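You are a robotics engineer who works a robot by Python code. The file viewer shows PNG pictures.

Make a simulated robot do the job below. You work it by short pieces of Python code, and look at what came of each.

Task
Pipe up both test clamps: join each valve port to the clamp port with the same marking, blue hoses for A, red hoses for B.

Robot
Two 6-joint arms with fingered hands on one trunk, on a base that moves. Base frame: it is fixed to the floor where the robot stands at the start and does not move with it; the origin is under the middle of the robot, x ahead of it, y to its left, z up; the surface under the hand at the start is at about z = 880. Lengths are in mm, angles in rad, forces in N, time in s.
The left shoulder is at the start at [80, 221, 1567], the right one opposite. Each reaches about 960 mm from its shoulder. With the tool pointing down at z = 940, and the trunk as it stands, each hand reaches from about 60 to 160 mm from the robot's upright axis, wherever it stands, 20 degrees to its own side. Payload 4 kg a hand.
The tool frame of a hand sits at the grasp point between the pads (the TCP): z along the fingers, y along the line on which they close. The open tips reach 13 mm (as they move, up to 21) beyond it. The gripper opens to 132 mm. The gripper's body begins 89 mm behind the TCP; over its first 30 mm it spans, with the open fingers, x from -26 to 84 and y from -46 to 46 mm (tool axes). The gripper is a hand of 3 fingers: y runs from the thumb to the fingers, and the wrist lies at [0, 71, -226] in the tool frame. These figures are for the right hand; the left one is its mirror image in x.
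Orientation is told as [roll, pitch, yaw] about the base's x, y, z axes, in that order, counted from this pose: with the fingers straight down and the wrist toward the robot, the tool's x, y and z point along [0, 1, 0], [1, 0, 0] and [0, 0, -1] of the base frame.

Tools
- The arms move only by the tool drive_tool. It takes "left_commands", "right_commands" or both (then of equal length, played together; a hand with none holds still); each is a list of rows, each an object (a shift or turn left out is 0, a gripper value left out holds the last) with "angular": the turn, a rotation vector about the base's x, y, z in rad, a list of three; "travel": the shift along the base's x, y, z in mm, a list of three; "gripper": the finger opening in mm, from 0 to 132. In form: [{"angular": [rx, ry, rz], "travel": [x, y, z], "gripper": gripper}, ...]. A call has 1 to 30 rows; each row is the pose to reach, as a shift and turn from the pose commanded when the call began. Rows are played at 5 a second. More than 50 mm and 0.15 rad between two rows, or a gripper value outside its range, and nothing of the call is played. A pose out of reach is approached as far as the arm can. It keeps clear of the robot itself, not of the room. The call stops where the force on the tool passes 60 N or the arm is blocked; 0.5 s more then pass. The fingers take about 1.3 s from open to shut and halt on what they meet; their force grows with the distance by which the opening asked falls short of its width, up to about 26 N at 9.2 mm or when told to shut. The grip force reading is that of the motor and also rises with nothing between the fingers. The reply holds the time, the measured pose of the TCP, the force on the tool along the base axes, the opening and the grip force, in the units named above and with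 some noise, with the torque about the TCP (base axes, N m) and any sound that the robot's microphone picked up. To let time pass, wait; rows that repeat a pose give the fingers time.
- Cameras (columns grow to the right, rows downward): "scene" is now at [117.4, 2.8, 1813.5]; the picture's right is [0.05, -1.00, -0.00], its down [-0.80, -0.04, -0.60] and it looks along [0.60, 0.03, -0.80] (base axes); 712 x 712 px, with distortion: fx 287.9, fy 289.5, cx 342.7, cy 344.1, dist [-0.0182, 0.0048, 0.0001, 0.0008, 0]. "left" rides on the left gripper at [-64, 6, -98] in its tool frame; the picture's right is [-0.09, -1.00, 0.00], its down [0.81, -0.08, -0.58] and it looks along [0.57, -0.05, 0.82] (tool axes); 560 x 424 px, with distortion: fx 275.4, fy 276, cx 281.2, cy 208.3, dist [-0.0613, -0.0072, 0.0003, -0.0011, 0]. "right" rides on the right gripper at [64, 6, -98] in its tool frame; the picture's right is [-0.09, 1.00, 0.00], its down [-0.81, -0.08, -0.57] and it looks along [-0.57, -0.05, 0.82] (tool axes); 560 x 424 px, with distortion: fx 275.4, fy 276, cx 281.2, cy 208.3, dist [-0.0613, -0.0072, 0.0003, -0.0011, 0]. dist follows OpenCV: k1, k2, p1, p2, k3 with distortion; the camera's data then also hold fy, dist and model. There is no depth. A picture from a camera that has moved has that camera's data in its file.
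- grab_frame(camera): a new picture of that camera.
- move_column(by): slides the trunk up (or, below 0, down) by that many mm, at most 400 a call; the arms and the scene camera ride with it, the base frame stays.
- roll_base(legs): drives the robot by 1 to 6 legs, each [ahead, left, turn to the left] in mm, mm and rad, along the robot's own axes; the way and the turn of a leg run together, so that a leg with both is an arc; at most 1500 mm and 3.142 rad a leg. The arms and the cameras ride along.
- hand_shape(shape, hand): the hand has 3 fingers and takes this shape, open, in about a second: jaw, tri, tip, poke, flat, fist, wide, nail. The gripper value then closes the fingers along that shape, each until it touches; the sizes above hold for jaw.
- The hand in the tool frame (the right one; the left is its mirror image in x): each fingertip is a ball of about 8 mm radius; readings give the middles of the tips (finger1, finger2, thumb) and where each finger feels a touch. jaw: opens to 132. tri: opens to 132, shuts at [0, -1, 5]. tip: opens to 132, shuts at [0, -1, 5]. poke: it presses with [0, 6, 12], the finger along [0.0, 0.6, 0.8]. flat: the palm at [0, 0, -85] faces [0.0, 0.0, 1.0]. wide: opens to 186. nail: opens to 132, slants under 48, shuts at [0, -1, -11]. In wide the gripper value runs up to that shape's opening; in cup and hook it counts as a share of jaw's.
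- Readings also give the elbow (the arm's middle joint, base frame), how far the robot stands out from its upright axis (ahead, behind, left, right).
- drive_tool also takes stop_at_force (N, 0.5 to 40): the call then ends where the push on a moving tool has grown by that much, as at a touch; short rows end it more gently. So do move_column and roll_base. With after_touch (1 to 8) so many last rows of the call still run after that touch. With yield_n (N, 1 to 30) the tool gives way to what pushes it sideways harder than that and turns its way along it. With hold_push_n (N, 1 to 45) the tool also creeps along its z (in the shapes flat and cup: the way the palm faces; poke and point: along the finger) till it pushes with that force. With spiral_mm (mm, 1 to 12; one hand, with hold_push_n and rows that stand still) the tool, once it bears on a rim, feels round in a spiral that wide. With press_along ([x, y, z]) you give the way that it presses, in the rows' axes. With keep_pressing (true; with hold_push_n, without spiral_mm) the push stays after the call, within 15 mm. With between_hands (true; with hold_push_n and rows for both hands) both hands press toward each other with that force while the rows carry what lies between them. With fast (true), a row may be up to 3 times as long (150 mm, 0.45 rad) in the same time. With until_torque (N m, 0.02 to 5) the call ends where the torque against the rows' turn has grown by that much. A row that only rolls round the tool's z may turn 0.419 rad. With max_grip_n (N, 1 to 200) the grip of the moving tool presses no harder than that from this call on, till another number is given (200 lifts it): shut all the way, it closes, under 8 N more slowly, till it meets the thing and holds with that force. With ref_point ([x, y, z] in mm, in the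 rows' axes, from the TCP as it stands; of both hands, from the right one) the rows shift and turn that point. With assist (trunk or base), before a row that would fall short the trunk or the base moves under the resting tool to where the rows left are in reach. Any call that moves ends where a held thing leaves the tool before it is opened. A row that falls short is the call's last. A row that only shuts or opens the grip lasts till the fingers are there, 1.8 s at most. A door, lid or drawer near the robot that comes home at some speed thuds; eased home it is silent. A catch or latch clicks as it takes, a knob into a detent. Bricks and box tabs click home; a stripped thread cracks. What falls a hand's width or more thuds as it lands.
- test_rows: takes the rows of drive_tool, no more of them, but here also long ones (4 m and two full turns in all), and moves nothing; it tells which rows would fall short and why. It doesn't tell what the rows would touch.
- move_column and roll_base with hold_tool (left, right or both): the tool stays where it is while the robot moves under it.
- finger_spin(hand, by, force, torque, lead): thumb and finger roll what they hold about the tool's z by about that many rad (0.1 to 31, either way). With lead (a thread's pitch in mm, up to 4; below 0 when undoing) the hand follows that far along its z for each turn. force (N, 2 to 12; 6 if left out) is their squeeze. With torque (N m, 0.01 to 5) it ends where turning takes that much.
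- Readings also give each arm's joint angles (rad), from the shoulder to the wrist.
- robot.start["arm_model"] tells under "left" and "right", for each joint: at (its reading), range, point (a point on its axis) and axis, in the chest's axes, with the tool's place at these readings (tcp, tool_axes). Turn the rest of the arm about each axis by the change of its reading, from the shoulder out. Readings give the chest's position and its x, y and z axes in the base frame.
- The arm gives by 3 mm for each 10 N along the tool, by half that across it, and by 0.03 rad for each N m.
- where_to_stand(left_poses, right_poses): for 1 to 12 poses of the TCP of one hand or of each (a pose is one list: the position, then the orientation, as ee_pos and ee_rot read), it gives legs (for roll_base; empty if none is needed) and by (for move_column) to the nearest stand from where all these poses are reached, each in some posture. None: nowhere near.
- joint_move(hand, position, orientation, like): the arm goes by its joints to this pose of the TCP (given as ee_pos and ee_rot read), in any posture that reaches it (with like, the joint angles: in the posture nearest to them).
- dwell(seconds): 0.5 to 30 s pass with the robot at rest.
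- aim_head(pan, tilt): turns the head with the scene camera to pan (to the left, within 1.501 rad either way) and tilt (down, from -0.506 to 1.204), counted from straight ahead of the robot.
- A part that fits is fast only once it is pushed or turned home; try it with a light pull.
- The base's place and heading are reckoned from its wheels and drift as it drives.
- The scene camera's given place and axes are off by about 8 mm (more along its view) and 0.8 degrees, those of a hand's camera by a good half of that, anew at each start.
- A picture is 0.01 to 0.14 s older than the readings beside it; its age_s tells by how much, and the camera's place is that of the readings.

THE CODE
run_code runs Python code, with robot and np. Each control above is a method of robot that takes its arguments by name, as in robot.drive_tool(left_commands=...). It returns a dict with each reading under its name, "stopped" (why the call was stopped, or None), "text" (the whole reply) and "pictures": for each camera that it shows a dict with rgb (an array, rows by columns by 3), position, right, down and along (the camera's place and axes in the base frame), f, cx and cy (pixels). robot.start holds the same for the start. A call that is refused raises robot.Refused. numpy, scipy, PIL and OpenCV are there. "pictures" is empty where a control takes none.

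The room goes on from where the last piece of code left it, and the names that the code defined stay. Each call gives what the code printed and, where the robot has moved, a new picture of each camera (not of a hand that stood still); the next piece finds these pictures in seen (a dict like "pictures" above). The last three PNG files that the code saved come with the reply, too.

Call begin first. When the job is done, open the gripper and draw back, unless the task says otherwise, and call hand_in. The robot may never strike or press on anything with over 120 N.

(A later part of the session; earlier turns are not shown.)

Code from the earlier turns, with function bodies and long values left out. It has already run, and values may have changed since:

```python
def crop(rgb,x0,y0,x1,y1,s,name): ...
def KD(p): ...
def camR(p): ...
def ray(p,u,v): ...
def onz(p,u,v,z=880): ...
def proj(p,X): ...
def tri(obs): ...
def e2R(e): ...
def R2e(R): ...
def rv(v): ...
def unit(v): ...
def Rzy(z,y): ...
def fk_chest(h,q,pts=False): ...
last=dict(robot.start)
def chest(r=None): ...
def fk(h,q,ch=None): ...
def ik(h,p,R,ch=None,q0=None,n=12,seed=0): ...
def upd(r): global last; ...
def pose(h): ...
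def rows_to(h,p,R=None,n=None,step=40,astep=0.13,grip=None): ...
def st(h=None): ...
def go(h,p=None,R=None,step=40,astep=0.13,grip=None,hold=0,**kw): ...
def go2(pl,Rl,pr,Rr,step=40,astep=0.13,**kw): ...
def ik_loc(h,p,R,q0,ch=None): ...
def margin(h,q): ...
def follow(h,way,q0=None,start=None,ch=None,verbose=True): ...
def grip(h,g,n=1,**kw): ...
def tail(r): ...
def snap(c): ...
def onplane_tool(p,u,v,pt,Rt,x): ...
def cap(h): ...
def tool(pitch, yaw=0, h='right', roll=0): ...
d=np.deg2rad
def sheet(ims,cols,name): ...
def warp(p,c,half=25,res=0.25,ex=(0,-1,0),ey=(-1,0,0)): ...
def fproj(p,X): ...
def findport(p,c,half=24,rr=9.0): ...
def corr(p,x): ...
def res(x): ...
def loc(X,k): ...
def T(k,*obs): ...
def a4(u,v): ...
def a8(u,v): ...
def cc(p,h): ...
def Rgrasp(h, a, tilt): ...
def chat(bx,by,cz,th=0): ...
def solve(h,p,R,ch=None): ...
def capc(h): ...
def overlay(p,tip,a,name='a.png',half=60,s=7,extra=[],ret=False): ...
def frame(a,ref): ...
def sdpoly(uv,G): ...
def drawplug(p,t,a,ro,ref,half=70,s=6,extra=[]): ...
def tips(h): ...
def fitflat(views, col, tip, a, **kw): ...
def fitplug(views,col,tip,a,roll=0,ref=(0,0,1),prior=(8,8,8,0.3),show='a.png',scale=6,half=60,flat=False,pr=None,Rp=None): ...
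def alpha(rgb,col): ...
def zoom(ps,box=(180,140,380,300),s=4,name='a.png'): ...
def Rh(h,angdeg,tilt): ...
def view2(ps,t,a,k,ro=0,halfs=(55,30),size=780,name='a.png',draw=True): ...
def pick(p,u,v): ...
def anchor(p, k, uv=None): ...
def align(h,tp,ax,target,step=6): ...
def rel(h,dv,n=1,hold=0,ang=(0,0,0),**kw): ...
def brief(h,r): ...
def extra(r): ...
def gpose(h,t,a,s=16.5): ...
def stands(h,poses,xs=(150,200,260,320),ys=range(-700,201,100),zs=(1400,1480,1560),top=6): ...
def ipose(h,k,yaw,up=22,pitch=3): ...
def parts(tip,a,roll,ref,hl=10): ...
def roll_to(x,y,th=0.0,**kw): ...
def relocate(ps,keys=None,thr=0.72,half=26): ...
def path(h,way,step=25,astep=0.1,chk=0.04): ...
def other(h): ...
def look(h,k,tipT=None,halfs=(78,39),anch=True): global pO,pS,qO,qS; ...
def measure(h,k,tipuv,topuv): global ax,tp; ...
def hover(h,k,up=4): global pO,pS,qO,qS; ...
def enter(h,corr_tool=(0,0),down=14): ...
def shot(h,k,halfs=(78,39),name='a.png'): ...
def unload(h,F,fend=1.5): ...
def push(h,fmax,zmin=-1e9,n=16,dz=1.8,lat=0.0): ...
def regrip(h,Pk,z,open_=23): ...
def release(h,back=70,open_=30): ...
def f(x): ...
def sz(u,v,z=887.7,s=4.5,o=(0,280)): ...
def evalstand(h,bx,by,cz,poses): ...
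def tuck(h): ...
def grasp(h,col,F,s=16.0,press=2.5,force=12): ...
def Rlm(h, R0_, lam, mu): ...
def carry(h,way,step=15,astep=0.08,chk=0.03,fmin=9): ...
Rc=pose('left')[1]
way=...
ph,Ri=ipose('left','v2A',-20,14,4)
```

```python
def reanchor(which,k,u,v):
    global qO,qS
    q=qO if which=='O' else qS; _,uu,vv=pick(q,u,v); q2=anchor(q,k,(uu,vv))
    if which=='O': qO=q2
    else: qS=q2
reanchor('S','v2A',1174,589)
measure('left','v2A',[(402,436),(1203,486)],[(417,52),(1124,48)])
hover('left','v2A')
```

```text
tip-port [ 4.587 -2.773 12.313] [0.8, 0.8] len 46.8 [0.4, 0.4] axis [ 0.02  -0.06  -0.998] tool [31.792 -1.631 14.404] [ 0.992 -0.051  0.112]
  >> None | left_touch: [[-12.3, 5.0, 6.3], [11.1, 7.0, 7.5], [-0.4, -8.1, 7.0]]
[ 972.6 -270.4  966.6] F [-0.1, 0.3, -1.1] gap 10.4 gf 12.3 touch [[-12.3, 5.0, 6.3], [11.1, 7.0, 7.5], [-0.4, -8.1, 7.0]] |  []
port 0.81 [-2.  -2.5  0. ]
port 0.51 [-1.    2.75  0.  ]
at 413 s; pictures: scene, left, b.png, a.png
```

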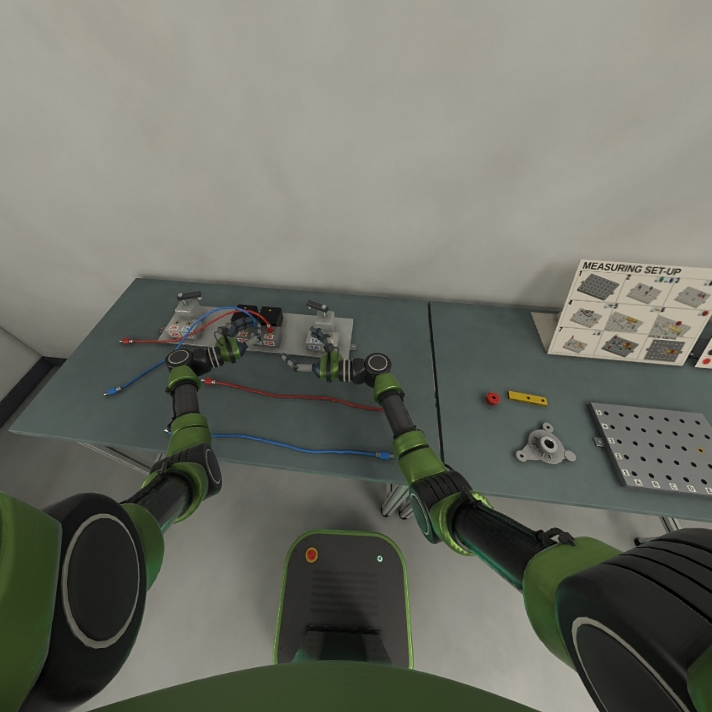

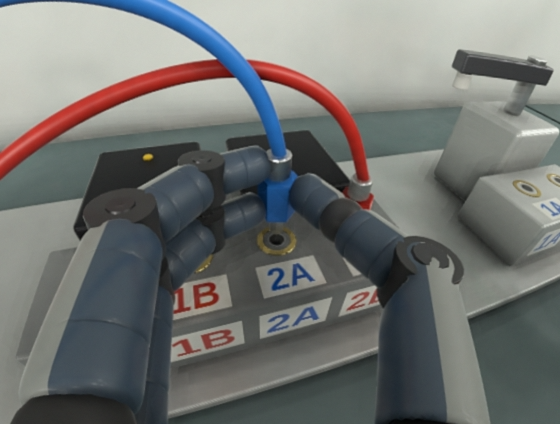

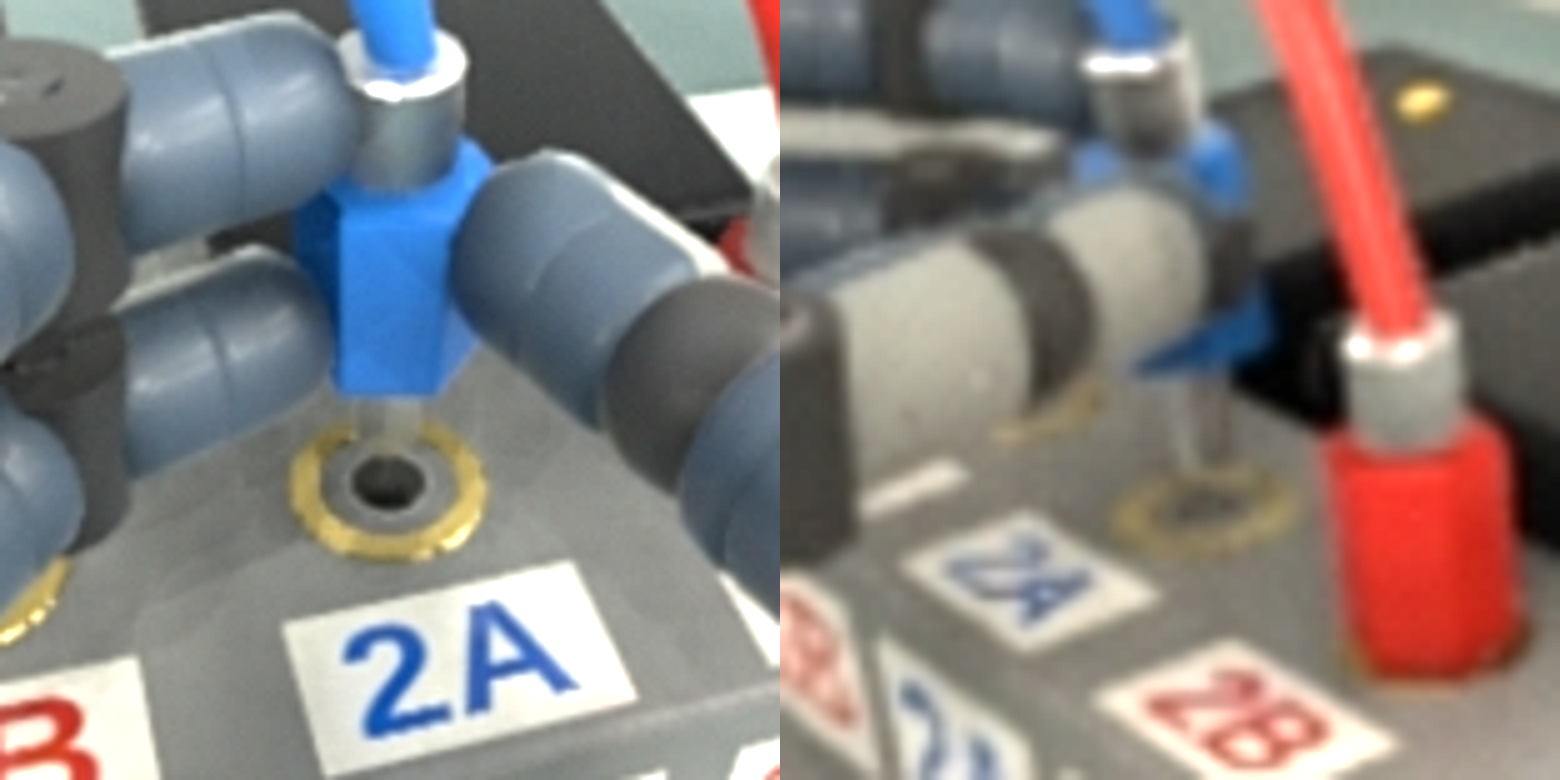

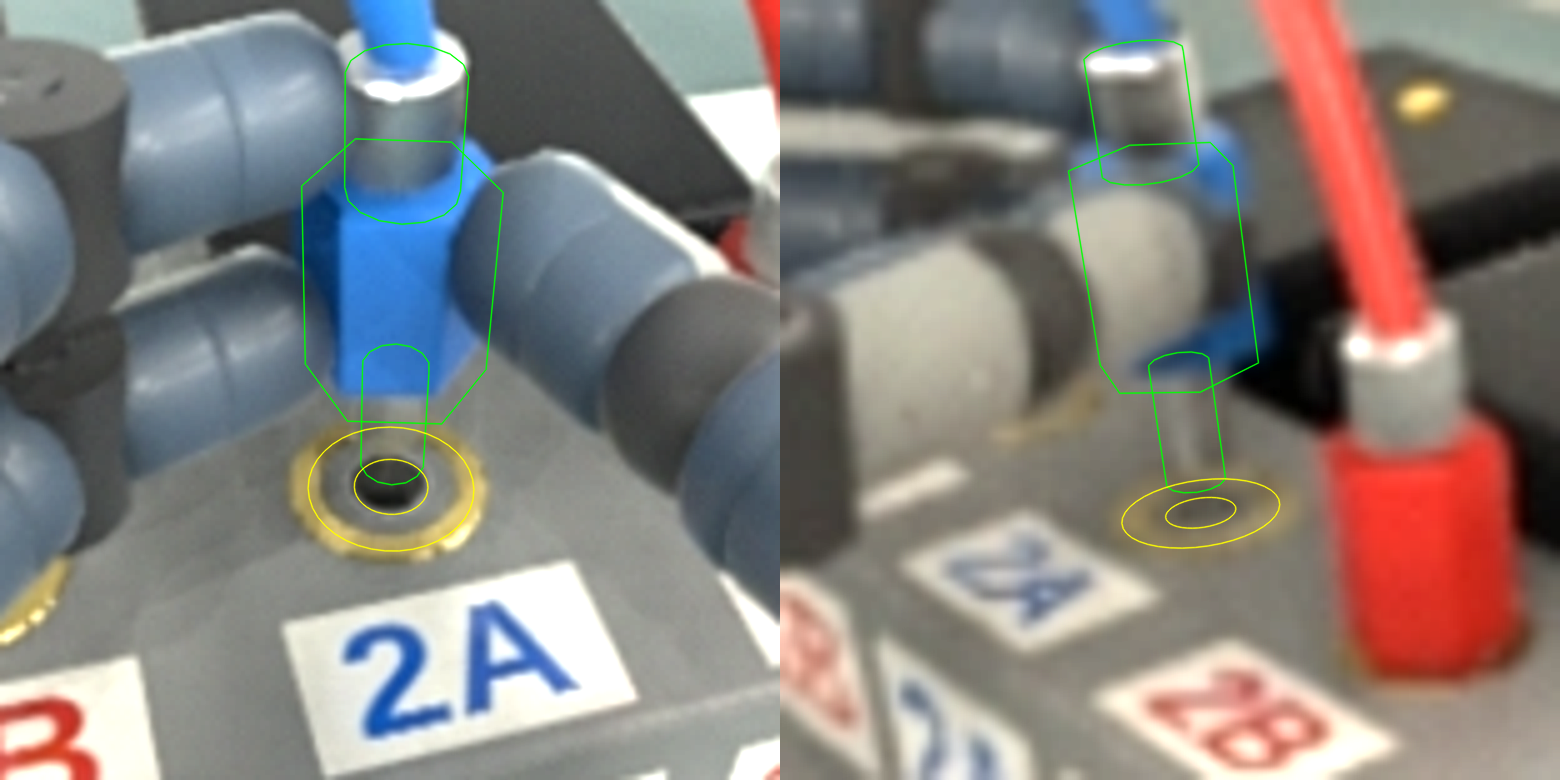

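```python
r=enter('left',(-0.3,-0.5),down=15); shot('left','v2A',name='b.png')
if pose('left')[0][2]<958.5:
    heard,F=push('left',14,zmin=949); print(heard); shot('left','v2A')
```

```text
[ 971.7 -272.1  966. ] F [0.6, 0.6, -0.3] gap 10.4 gf 12.2 touch [[-12.2, 4.5, 6.4], [10.4, 6.1, 7.5], [0.0, -8.4, 7.2]] |  []
[ 971.5 -270.7  956.7] F [-0.6, 0.6, 1.6] gap 10.6 gf 12.2 touch [[-12.0, 4.4, 6.7], [11.0, 6.6, 7.4], [0.1, -7.9, 6.8]] | stopped in row 12 (left hand): the force on the tool changed by as muc []
went down 9.299999999999955
[ 971.3 -270.7  956.5] F [-0.28, -0.11, 3.3] gap 10.6 gf 12.0 touch [[-11.5, 5.0, 6.3], [10.8, 6.9, 8.4], [-0.2, -7.9, 7.5]] |  []
[ 970.7 -272.3  954.9] F [-1.02, -0.33, 4.78] gap 10.7 gf 11.9 touch [[-12.2, 4.8, 5.8], [11.0, 6.3, 7.3], [-0.1, -7.4, 7.1]] |  []
[ 971.2 -270.9  952.7] F [-1.11, 0.07, 3.39] gap 10.7 gf 12.1 touch [[-11.2, 5.5, 6.1], [10.5, 6.2, 8.7], [-0.1, -7.9, 6.3]] |  []
[ 971.2 -271.5  951.5] F [-0.95, 0.26, 5.06] gap 10.7 gf 11.7 touch [[-12.2, 4.7, 5.2], [10.7, 6.1, 8.1], [0.4, -8.3, 7.4]] |  []
[ 970.5 -271.3  950.9] F [-1.08, 0.07, 7.19] gap 10.7 gf 11.7 touch [[-12.0, 4.8, 5.6], [11.0, 5.8, 7.5], [0.2, -8.0, 6.8]] |  []
[ 971.3 -271.   950. ] F [-1.89, 0.43, 8.96] gap 10.7 gf 12.1 touch [[-11.2, 5.2, 6.2], [11.2, 5.7, 7.3], [0.0, -7.8, 7.0]] |  []
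[ 971.1 -270.4  949.1] F [-2.02, 0.39, 10.16] gap 10.6 gf 12.4 touch [[-10.1, 5.5, 5.9], [11.2, 5.1, 6.0], [-0.5, -7.8, 6.2]] |  []
[ 970.3 -272.3  947.5] F [-2.45, 0.83, 11.81] gap 10.2 gf 12.0 touch [[-10.7, 5.4, 5.8], [12.8, 6.1, 6.5], [-0.6, -8.0, 6.8]] |  []
False
at 422 s; pictures: scene, left, b.png, a.png
```

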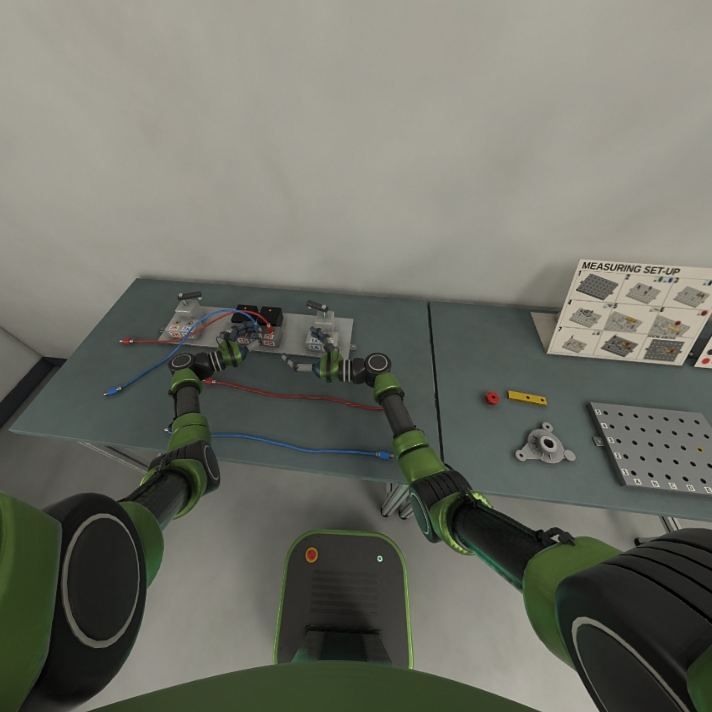

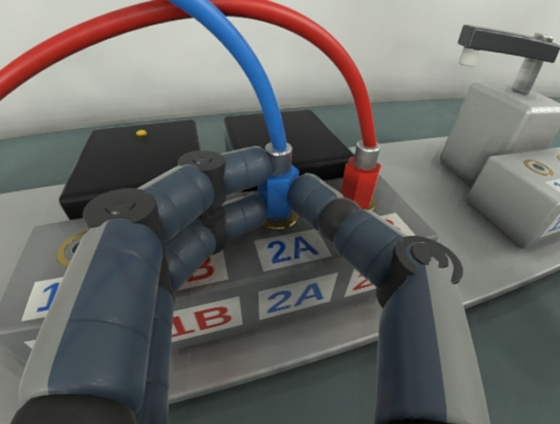

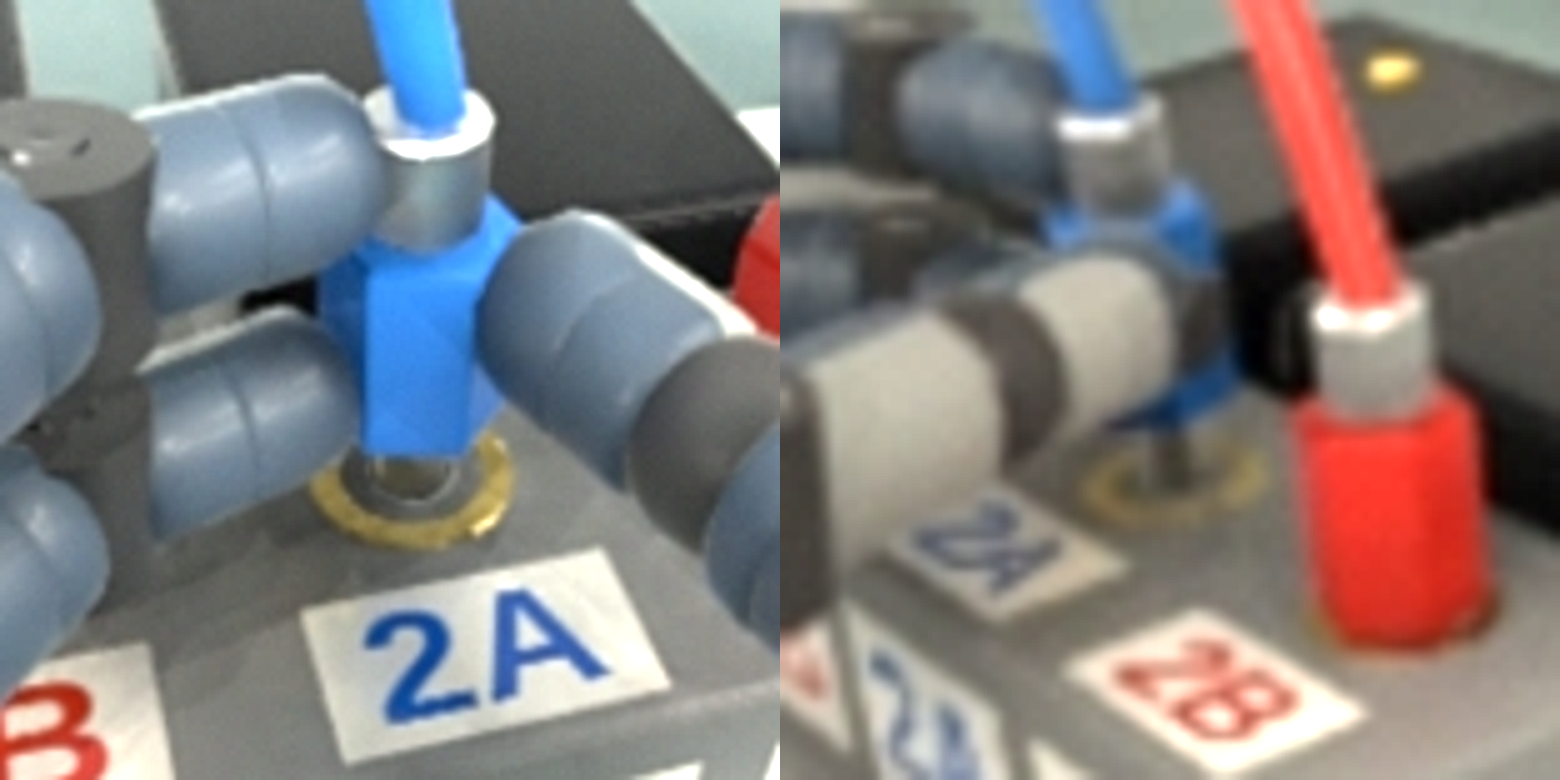

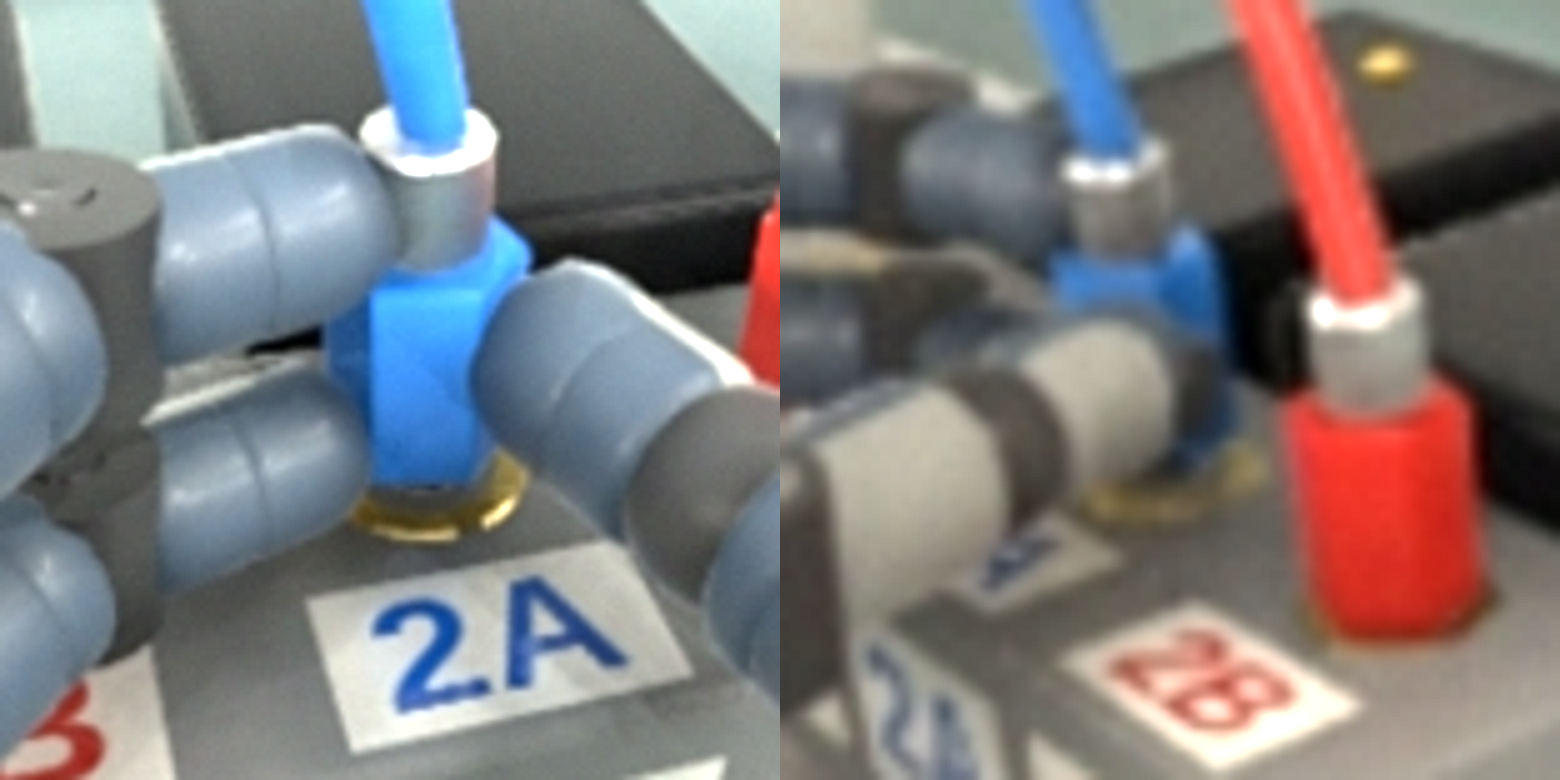

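```python
F=unload('left',F,2.5)
def regrip_rel(h,p_in,fwd=5,lat=0,z=955.5,open_=23):
    Rt=pose(h)[1]; zh=unit(Rt[:,2]*[1,1,0]); yh=unit(Rt[:,1]*[1,1,0])
    regrip(h,np.array(p_in,float)+zh*(fwd+4.3)+yh*lat,z,open_)
regrip_rel('left',[971.2,-271.2,0],fwd=4.7,lat=-0.7); shot('left','v2A',name='b.png')
t=r_t=None
heard,F=push('left',22,zmin=946.5); print(heard); shot('left','v2A')
```

```text
[ 970.2 -272.   947.6] F [-4.07, 0.29, 8.72] gap 9.3 gf 11.6 touch [[-9.7, 6.5, 6.3], [10.5, 6.1, 8.4], [0.3, -8.5, 6.8]] |  []
[ 970.3 -271.9  948. ] F [-3.21, -0.08, 3.69] gap 9.2 gf 11.7 touch [[-10.9, 4.3, 5.5], [10.5, 6.0, 8.5], [-0.1, -8.0, 7.5]] |  []
[ 970.9 -270.7  950.2] F [-2.64, 0.76, 1.72] gap 9.1 gf 12.1 touch [[-10.7, 4.1, 6.7], [11.3, 6.1, 7.6], [-0.1, -8.0, 6.9]] |  []
[ 972.9 -271.2  950. ] F [-1.34, 0.64, 0.56] gap 23.6 gf 0.0 touch None |  []
[ 974.2 -274.5  954.1] F [0.0, 0.0, -0.2] gap 23.8 gf 0.0 touch None |  []
[ 974.7 -272.7  955.6] F [0.9, 0.1, 0.6] gap 23.8 gf 0.1 touch None |  []
[ 974.7 -272.4  955.6] F [-0.14, 0.06, 0.16] gap 13.7 gf 16.1 touch [[-11.3, 5.6, 4.6], [10.7, 8.6, 7.1], [-0.2, -8.8, 6.5]] |  []
[ 974.6 -272.3  955.4] F [-0.41, 0.61, 1.7] gap 13.6 gf 15.8 touch [[-12.1, 5.6, 5.6], [11.3, 7.2, 7.1], [-0.1, -9.8, 5.7]] |  []
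[ 975.1 -272.6  956.1] F [-0.83, 0.12, 4.86] gap 13.6 gf 15.9 touch [[-12.2, 6.1, 5.3], [10.4, 7.8, 7.1], [0.8, -8.9, 5.8]] |  []
[ 975.  -272.6  955.8] F [-1.46, 0.04, 8.36] gap 13.5 gf 16.0 touch [[-11.9, 6.7, 4.7], [11.3, 8.0, 8.2], [-0.4, -9.3, 5.8]] |  []
[ 973.8 -272.7  954.6] F [-2.1, 0.21, 11.23] gap 13.5 gf 15.7 touch [[-12.0, 5.1, 5.8], [11.8, 8.6, 7.8], [0.2, -8.9, 5.3]] |  []
[ 974.  -272.7  952.2] F [-2.22, 0.23, 11.36] gap 12.2 gf 15.9 touch [[-11.2, 5.5, 6.8], [11.6, 7.7, 7.1], [-0.5, -7.9, 5.7]] |  []
[ 973.9 -271.9  950.4] F [-3.8, 1.25, 12.7] gap 12.0 gf 15.9 touch [[-11.9, 6.1, 5.8], [10.0, 6.5, 7.2], [0.7, -7.8, 5.7]] |  []
[ 973.2 -272.   949.8] F [-4.81, 0.44, 14.24] gap 11.9 gf 15.9 touch [[-11.6, 4.8, 6.3], [11.0, 7.2, 6.8], [0.2, -8.1, 5.9]] |  []
[ 973.1 -272.3  948.4] F [-5.42, 1.65, 15.85] gap 11.5 gf 15.4 touch [[-11.3, 6.1, 5.7], [11.6, 7.7, 6.8], [0.6, -7.2, 5.7]] |  []
[ 973.3 -272.2  947.6] F [-6.64, 1.67, 15.77] gap 11.6 gf 16.3 touch [[-11.0, 5.5, 5.8], [12.5, 6.9, 6.2], [0.5, -7.0, 6.0]] |  []
[ 973.2 -272.2  947.1] F [-5.5, 1.5, 17.76] gap 11.6 gf 16.4 touch [[-10.7, 5.9, 6.0], [13.7, 8.3, 5.9], [0.1, -6.3, 5.9]] |  []
[ 973.3 -272.1  946.9] F [-7.14, 0.69, 20.71] gap 11.9 gf 16.1 touch [[-11.6, 5.8, 5.3], [14.4, 9.5, 5.7], [0.2, -7.2, 6.4]] |  []
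[ 973.4 -272.1  946.7] F [-7.79, 0.97, 24.15] gap 11.9 gf 16.0 touch [[-11.3, 5.9, 5.9], [14.8, 9.5, 6.2], [0.4, -7.6, 5.2]] |  []
False
at 437 s; pictures: scene, b.png, a.png
```

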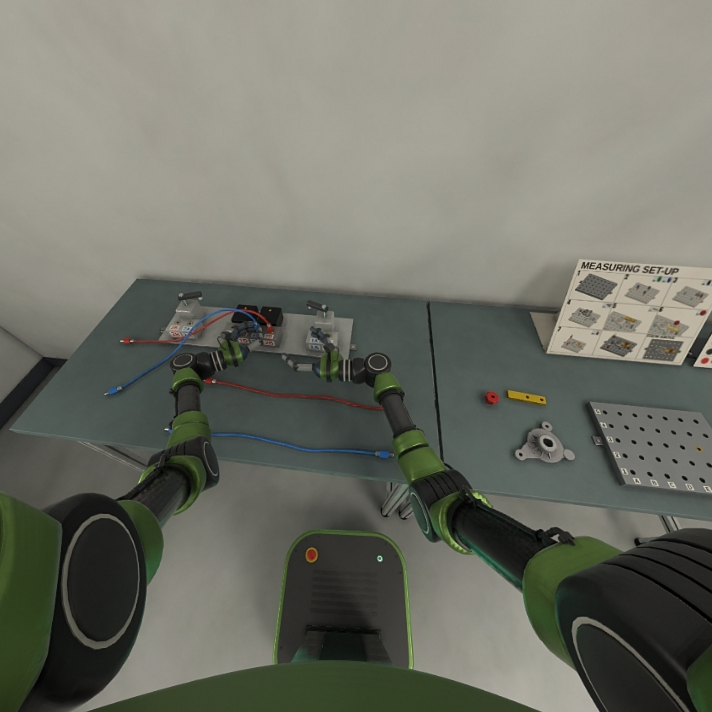

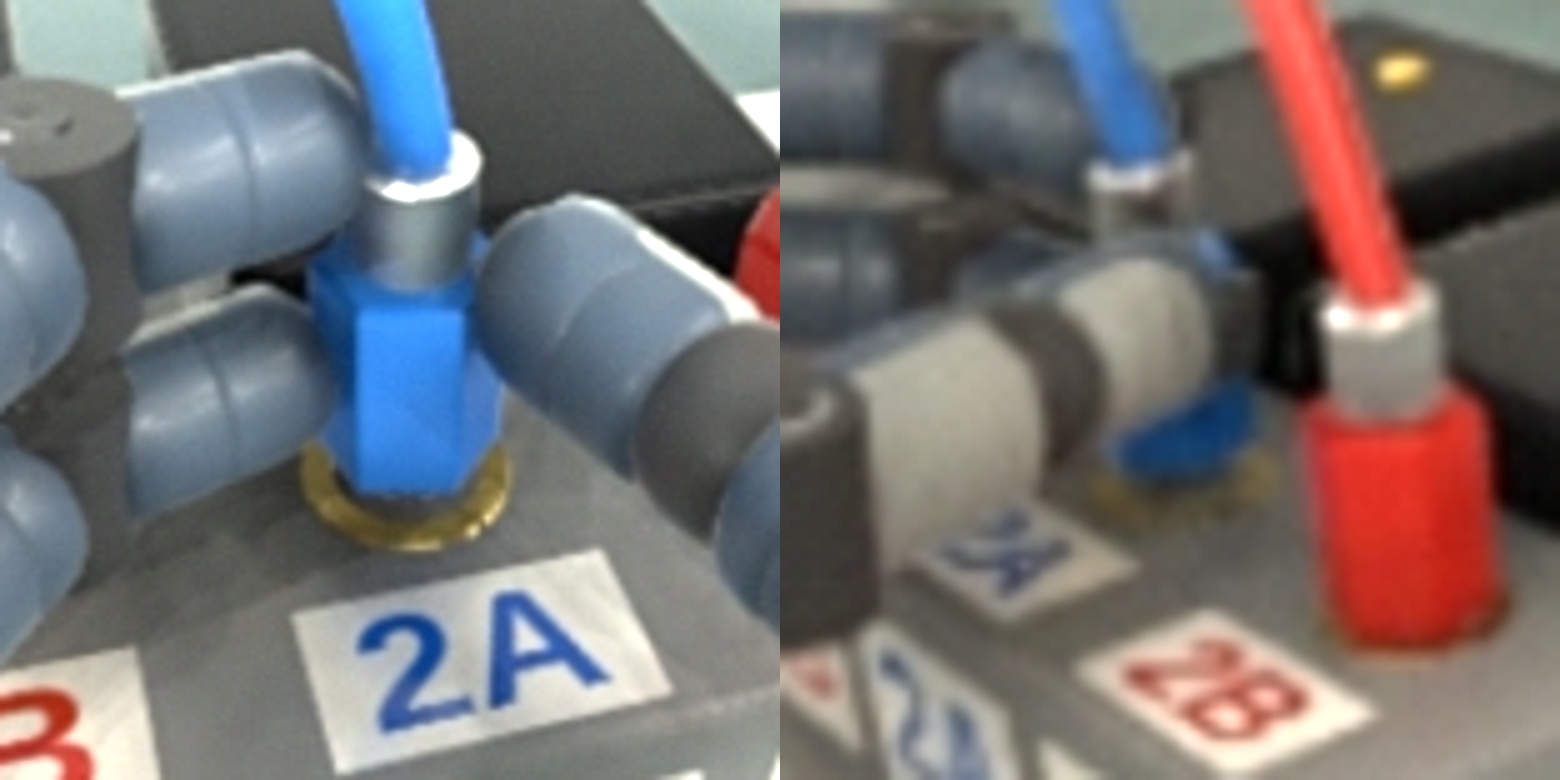

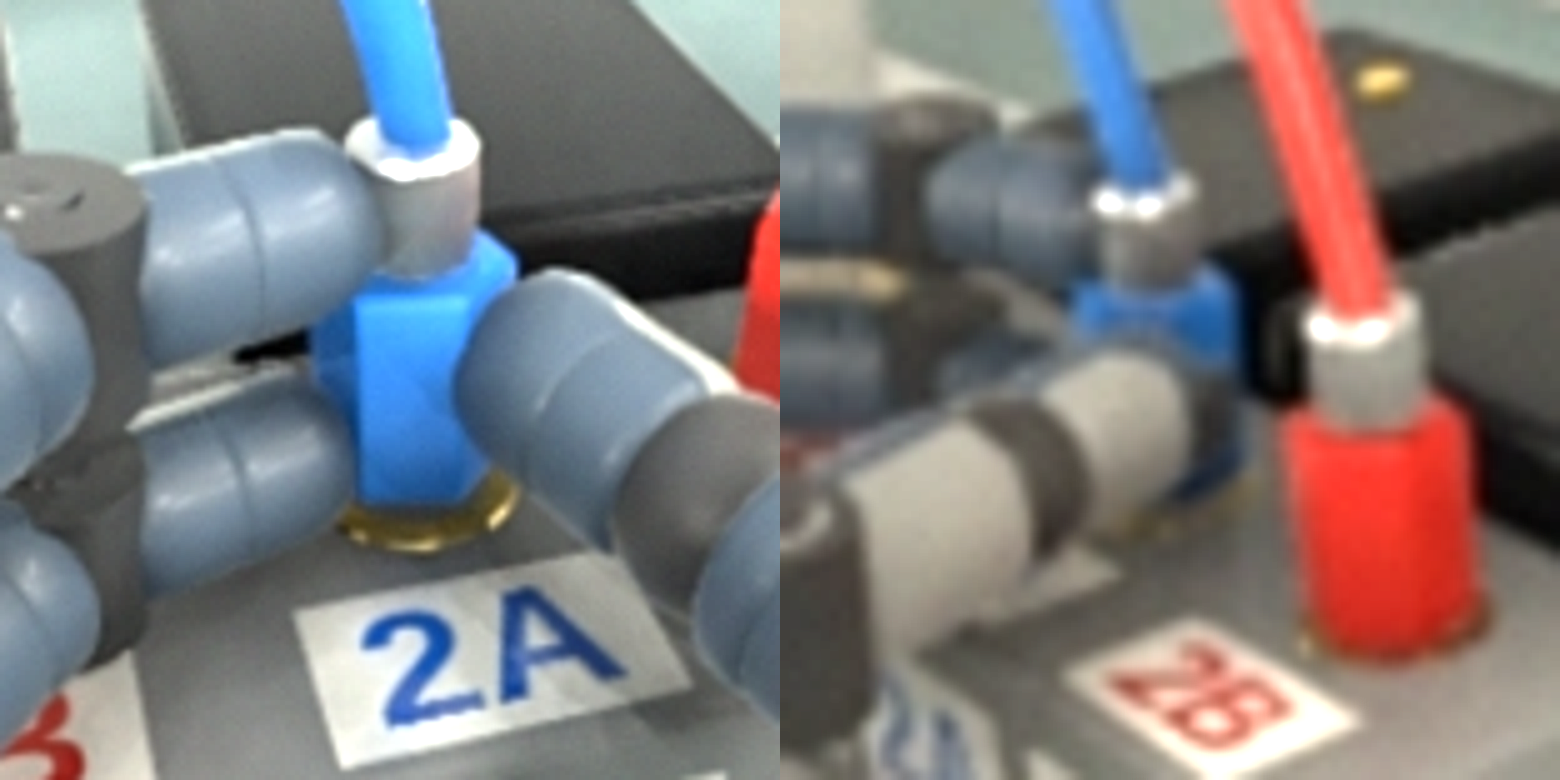

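```python
F=unload('left',F,2.5)
def regrip(h,Pk,z,open_=23,force=19):
    r=upd(robot.drive_tool(**{h+'_commands':[{'gripper':g_} for g_ in (14,19,open_)]})); brief(h,r)
    Rt=pose(h)[1]; zh=unit(Rt[:,2]*[1,1,0]); tgt=Pk-zh*4.3; tgt[2]=z
    r=go(h,tgt,Rt,step=5); brief(h,r)
    e=tgt-pose(h)[0]
    if np.linalg.norm(e)>1.4: r=rel(h,e*0.8); brief(h,r)
    r=upd(robot.drive_tool(**{h+'_commands':[{'gripper':0}]*2},max_grip_n=force)); brief(h,r); return r
def regrip_rel(h,p_in,fwd=5,lat=0,z=955.5,open_=23,force=19):
    Rt=pose(h)[1]; zh=unit(Rt[:,2]*[1,1,0]); yh=unit(Rt[:,1]*[1,1,0])
    return regrip(h,np.array(p_in,float)+zh*(fwd+4.3)+yh*lat,z,open_,force)
r=regrip_rel('left',[974.7,-272.5,0],fwd=3.0,lat=-0.3,z=956); shot('left','v2A')
```

```text
[ 973.4 -272.1  946.8] F [-8.31, 0.98, 20.42] gap 11.9 gf 15.9 touch [[-11.0, 5.7, 6.6], [14.2, 8.9, 5.3], [-0.4, -6.6, 6.8]] |  []
[ 973.4 -272.1  947.1] F [-7.7, 1.12, 14.9] gap 12.0 gf 16.4 touch [[-11.0, 5.9, 5.8], [13.6, 7.8, 6.2], [-0.5, -7.4, 6.1]] |  []
[ 973.4 -272.2  947.2] F [-6.38, 1.29, 11.67] gap 12.3 gf 16.0 touch [[-10.6, 6.0, 6.0], [13.0, 8.0, 5.6], [0.0, -6.6, 5.1]] |  []
[ 973.4 -272.2  947.6] F [-5.85, 1.64, 4.85] gap 12.3 gf 15.8 touch [[-11.8, 6.7, 6.0], [13.3, 7.7, 6.3], [0.2, -6.9, 4.8]] |  []
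[ 973.3 -272.5  947.1] F [-5.48, 1.8, 0.94] gap 12.3 gf 15.7 touch [[-11.4, 4.2, 6.4], [13.1, 7.3, 6.2], [-0.4, -7.8, 6.2]] |  []
[ 973.  -272.5  947.1] F [-0.68, -0.12, 1.21] gap 21.1 gf 0.0 touch [None, [18.2, 17.0, 4.4], None] |  []
  >> None | left_touch: [-, -, [3.2, -9.0, 2.2]]
[ 979.5 -273.7  957.6] F [-0.5, -0.5, -0.5] gap 21.0 gf 0.1 touch [None, None, [3.2, -9.0, 2.2]] |  []
[ 978.2 -274.7  955.5] F [0.4, -0.2, 0.2] gap 20.7 gf 0.1 touch [None, None, [2.3, -8.2, 3.4]] |  []
[ 978.3 -274.8  955.1] F [0.25, -0.06, 0.54] gap 14.1 gf 14.8 touch [[-9.3, 6.5, 2.9], [10.3, 8.7, 2.9], [2.4, -7.9, 1.8]] |  []
at 445 s; pictures: scene, left, a.png
```

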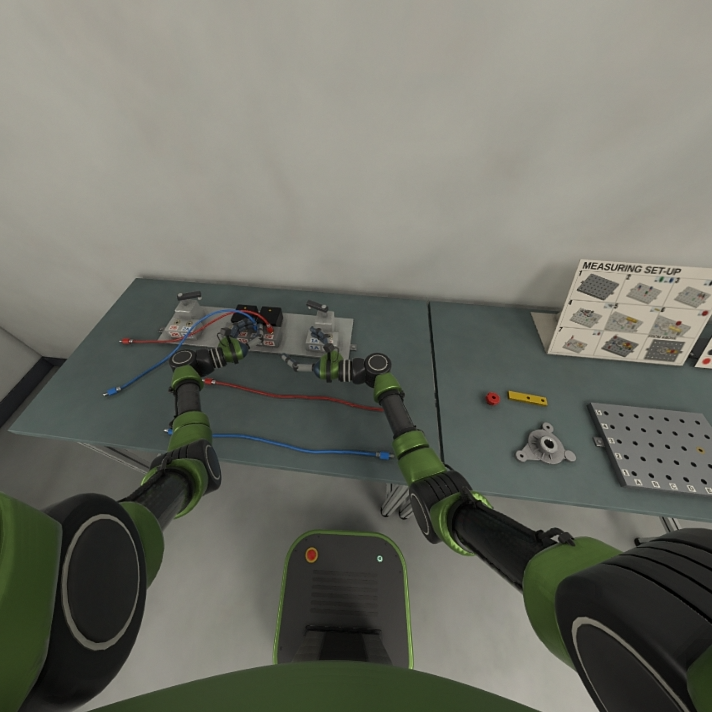

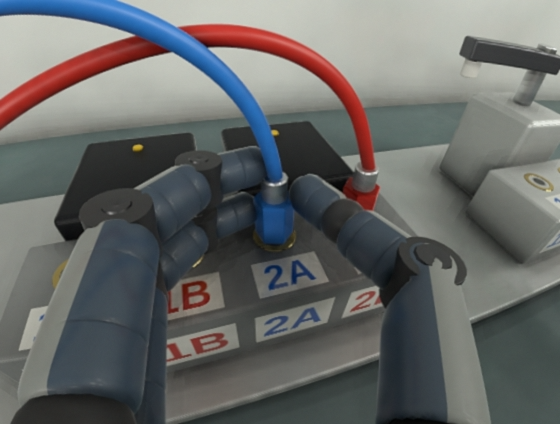

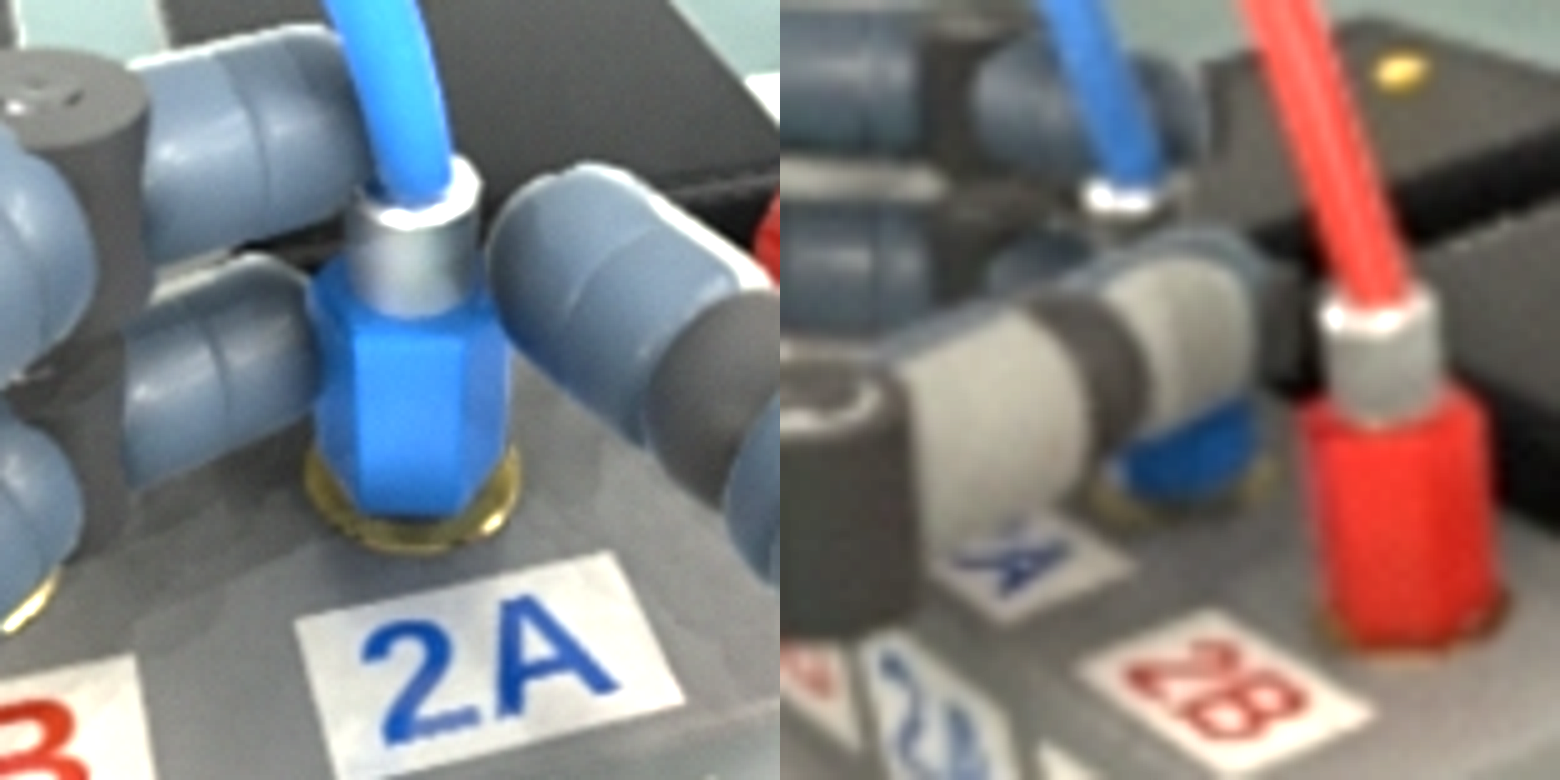

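```python
heard,F=push('left',22,zmin=947); print(heard)
if heard=='snap':
    h2,F=push('left',17,zmin=947,n=3)
    F=unload('left',F,3.0); release('left',45); shot('left','v2A',halfs=(60,39))
else: shot('left','v2A')
```

```text
[ 978.5 -275.   955. ] F [0.76, -0.72, 2.74] gap 14.1 gf 19.1 touch [[-9.1, 5.6, 3.3], [11.2, 9.2, 3.0], [1.8, -7.2, 2.2]] |  []
[ 978.  -274.9  954.6] F [0.64, -1.44, 6.26] gap 13.5 gf 19.3 touch [[-8.6, 5.8, 3.2], [11.6, 8.9, 2.7], [1.7, -8.0, 2.2]] |  []
[ 978.3 -274.8  954.4] F [0.52, -1.42, 8.58] gap 13.4 gf 18.3 touch [[-8.5, 7.1, 2.3], [10.9, 8.8, 3.1], [1.6, -8.4, 1.5]] |  []
[ 978.4 -275.1  955.5] F [0.63, -1.56, 10.5] gap 13.4 gf 19.4 touch [[-8.9, 6.8, 3.0], [11.2, 9.2, 3.1], [-0.2, -8.1, 0.6]] |  [('heard', 'snap')]
snap
[ 980.  -274.7  954. ] F [0.02, -1.48, 12.18] gap 13.4 gf 18.9 touch [[-8.6, 7.1, 3.1], [11.3, 9.4, 3.4], [0.9, -7.9, 1.0]] |  []
[ 980.  -274.9  953.7] F [0.02, -1.83, 14.53] gap 13.5 gf 19.5 touch [[-10.4, 7.2, 3.1], [10.9, 8.3, 4.0], [1.9, -8.4, 1.1]] |  []
[ 980.1 -275.   953.5] F [-0.95, -2.15, 17.72] gap 13.5 gf 19.0 touch [[-10.3, 7.4, 2.2], [11.5, 9.8, 3.1], [0.8, -7.9, 1.0]] |  []
[ 980.1 -274.9  953.7] F [0.02, -2.77, 14.15] gap 13.5 gf 19.2 touch [[-9.4, 7.2, 3.2], [10.3, 9.1, 2.9], [0.2, -8.3, 0.8]] |  []
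[ 980.1 -274.9  954.1] F [0.43, -2.7, 8.88] gap 13.5 gf 19.1 touch [[-8.6, 6.8, 3.3], [11.3, 8.9, 2.6], [1.1, -8.5, 0.8]] |  []
[ 979.9 -275.   954.4] F [1.31, -2.15, 4.26] gap 13.4 gf 18.6 touch [[-8.2, 6.6, 3.8], [11.6, 9.0, 3.3], [1.7, -8.2, 0.9]] |  []
[ 978.2 -274.7  953.5] F [1.49, -1.86, 1.94] gap 13.5 gf 19.5 touch [[-8.3, 6.9, 2.5], [10.9, 9.2, 2.8], [1.7, -8.3, 0.5]] |  []
[ 978.1 -274.5  953.7] F [0.29, -0.83, 0.55] gap 29.6 gf 0.0 touch None |  []
[ 935.6 -259.1  958.4] F [0.3, 0.0, 0.0] gap 29.6 gf 0.1 touch None |  []
at 457 s; pictures: scene, left, a.png
```

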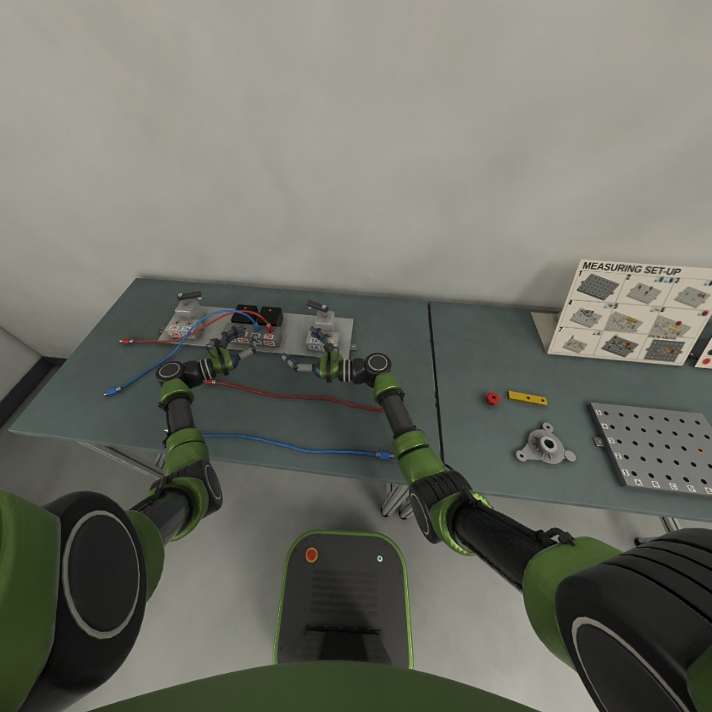

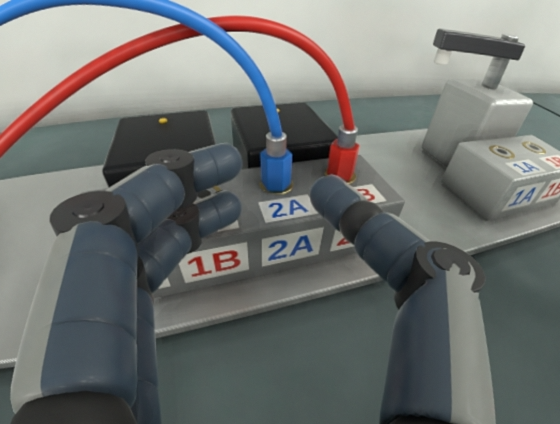

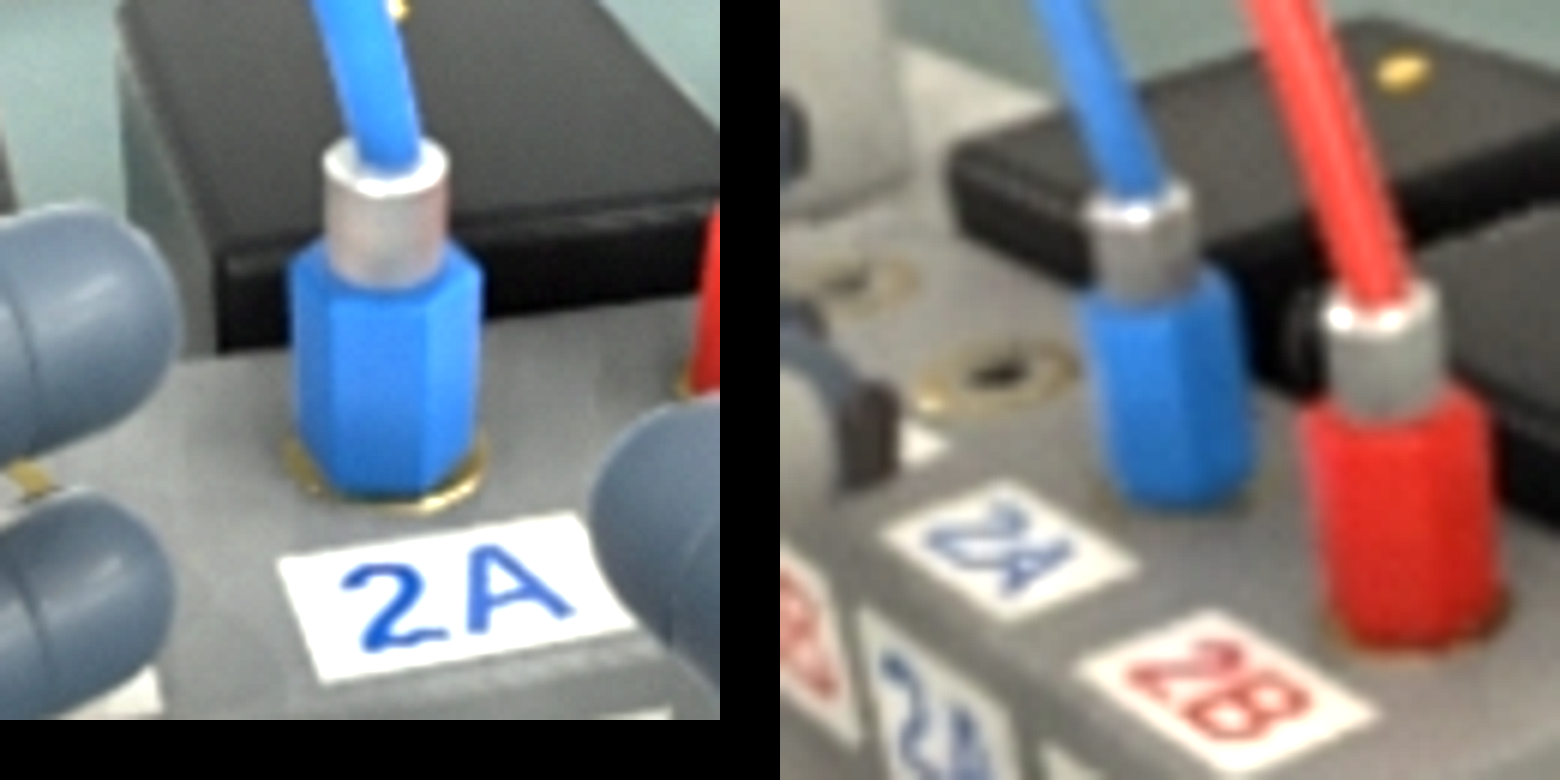

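```python
r=path('left',[([850,-250,965],tool(d(12),d(-15),'left')),([780,-330,1040],tool(d(30),d(-8),'left'))],step=35)
r=path('right',[([820,-620,1040],tool(d(15),d(35)))],step=40,astep=0.13)
r=tuck('right'); r=tuck('left')
roll_to(250,330)
p1=capc('right'); ps=cc(snap('scene'),'scene'); crop(ps['rgb'],330,280,660,480,4.5,'a.png')
```

```text
left [ 850. -250.  965.] q [ 0.649  0.086  0.     1.538  1.412 -1.649  0.178] margin 0.36 err 0.0 maxstep 0.20
left [ 780. -330. 1040.] q [ 0.489 -0.141  0.     2.202  1.153 -1.629  0.864] margin 0.36 err 0.0 maxstep 0.26
[ 779.7 -329.6 1039.6] F [-0.1, 0.0, 0.2] gap 29.6 gf 0.0 touch None |  []
right [ 820. -620. 1040.] q [-0.036 -0.084  0.     1.977  1.281 -1.355  0.556] margin 0.59 err 0.0 maxstep 0.23
[ 820.6 -619.9 1038.6] F [-0.4, -0.6, -0.6] gap 101.8 gf 0.1 touch None |  []
right [ 789.9 -778.7 1070. ] q [ 0.214 -0.195  0.     2.344  0.984 -1.431  1.072] margin 0.22 err 0.0 maxstep 0.13
[ 789.  -780.3 1070.9] F [0.1, -0.7, -0.4] gap 101.8 gf 0.1 touch None |  []
left [ 789.9 -438.7 1070. ] q [ 0.129 -0.173  0.     2.325  0.956 -1.404  1.095] margin 0.24 err 0.0 maxstep 0.13
[ 790.9 -438.7 1069.9] F [1.0, 1.4, -0.3] gap 29.6 gf 0.1 touch None |  []
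base [250.8, 335.3, 0.03]
at 471 s; pictures: scene, right, left, a.png
```

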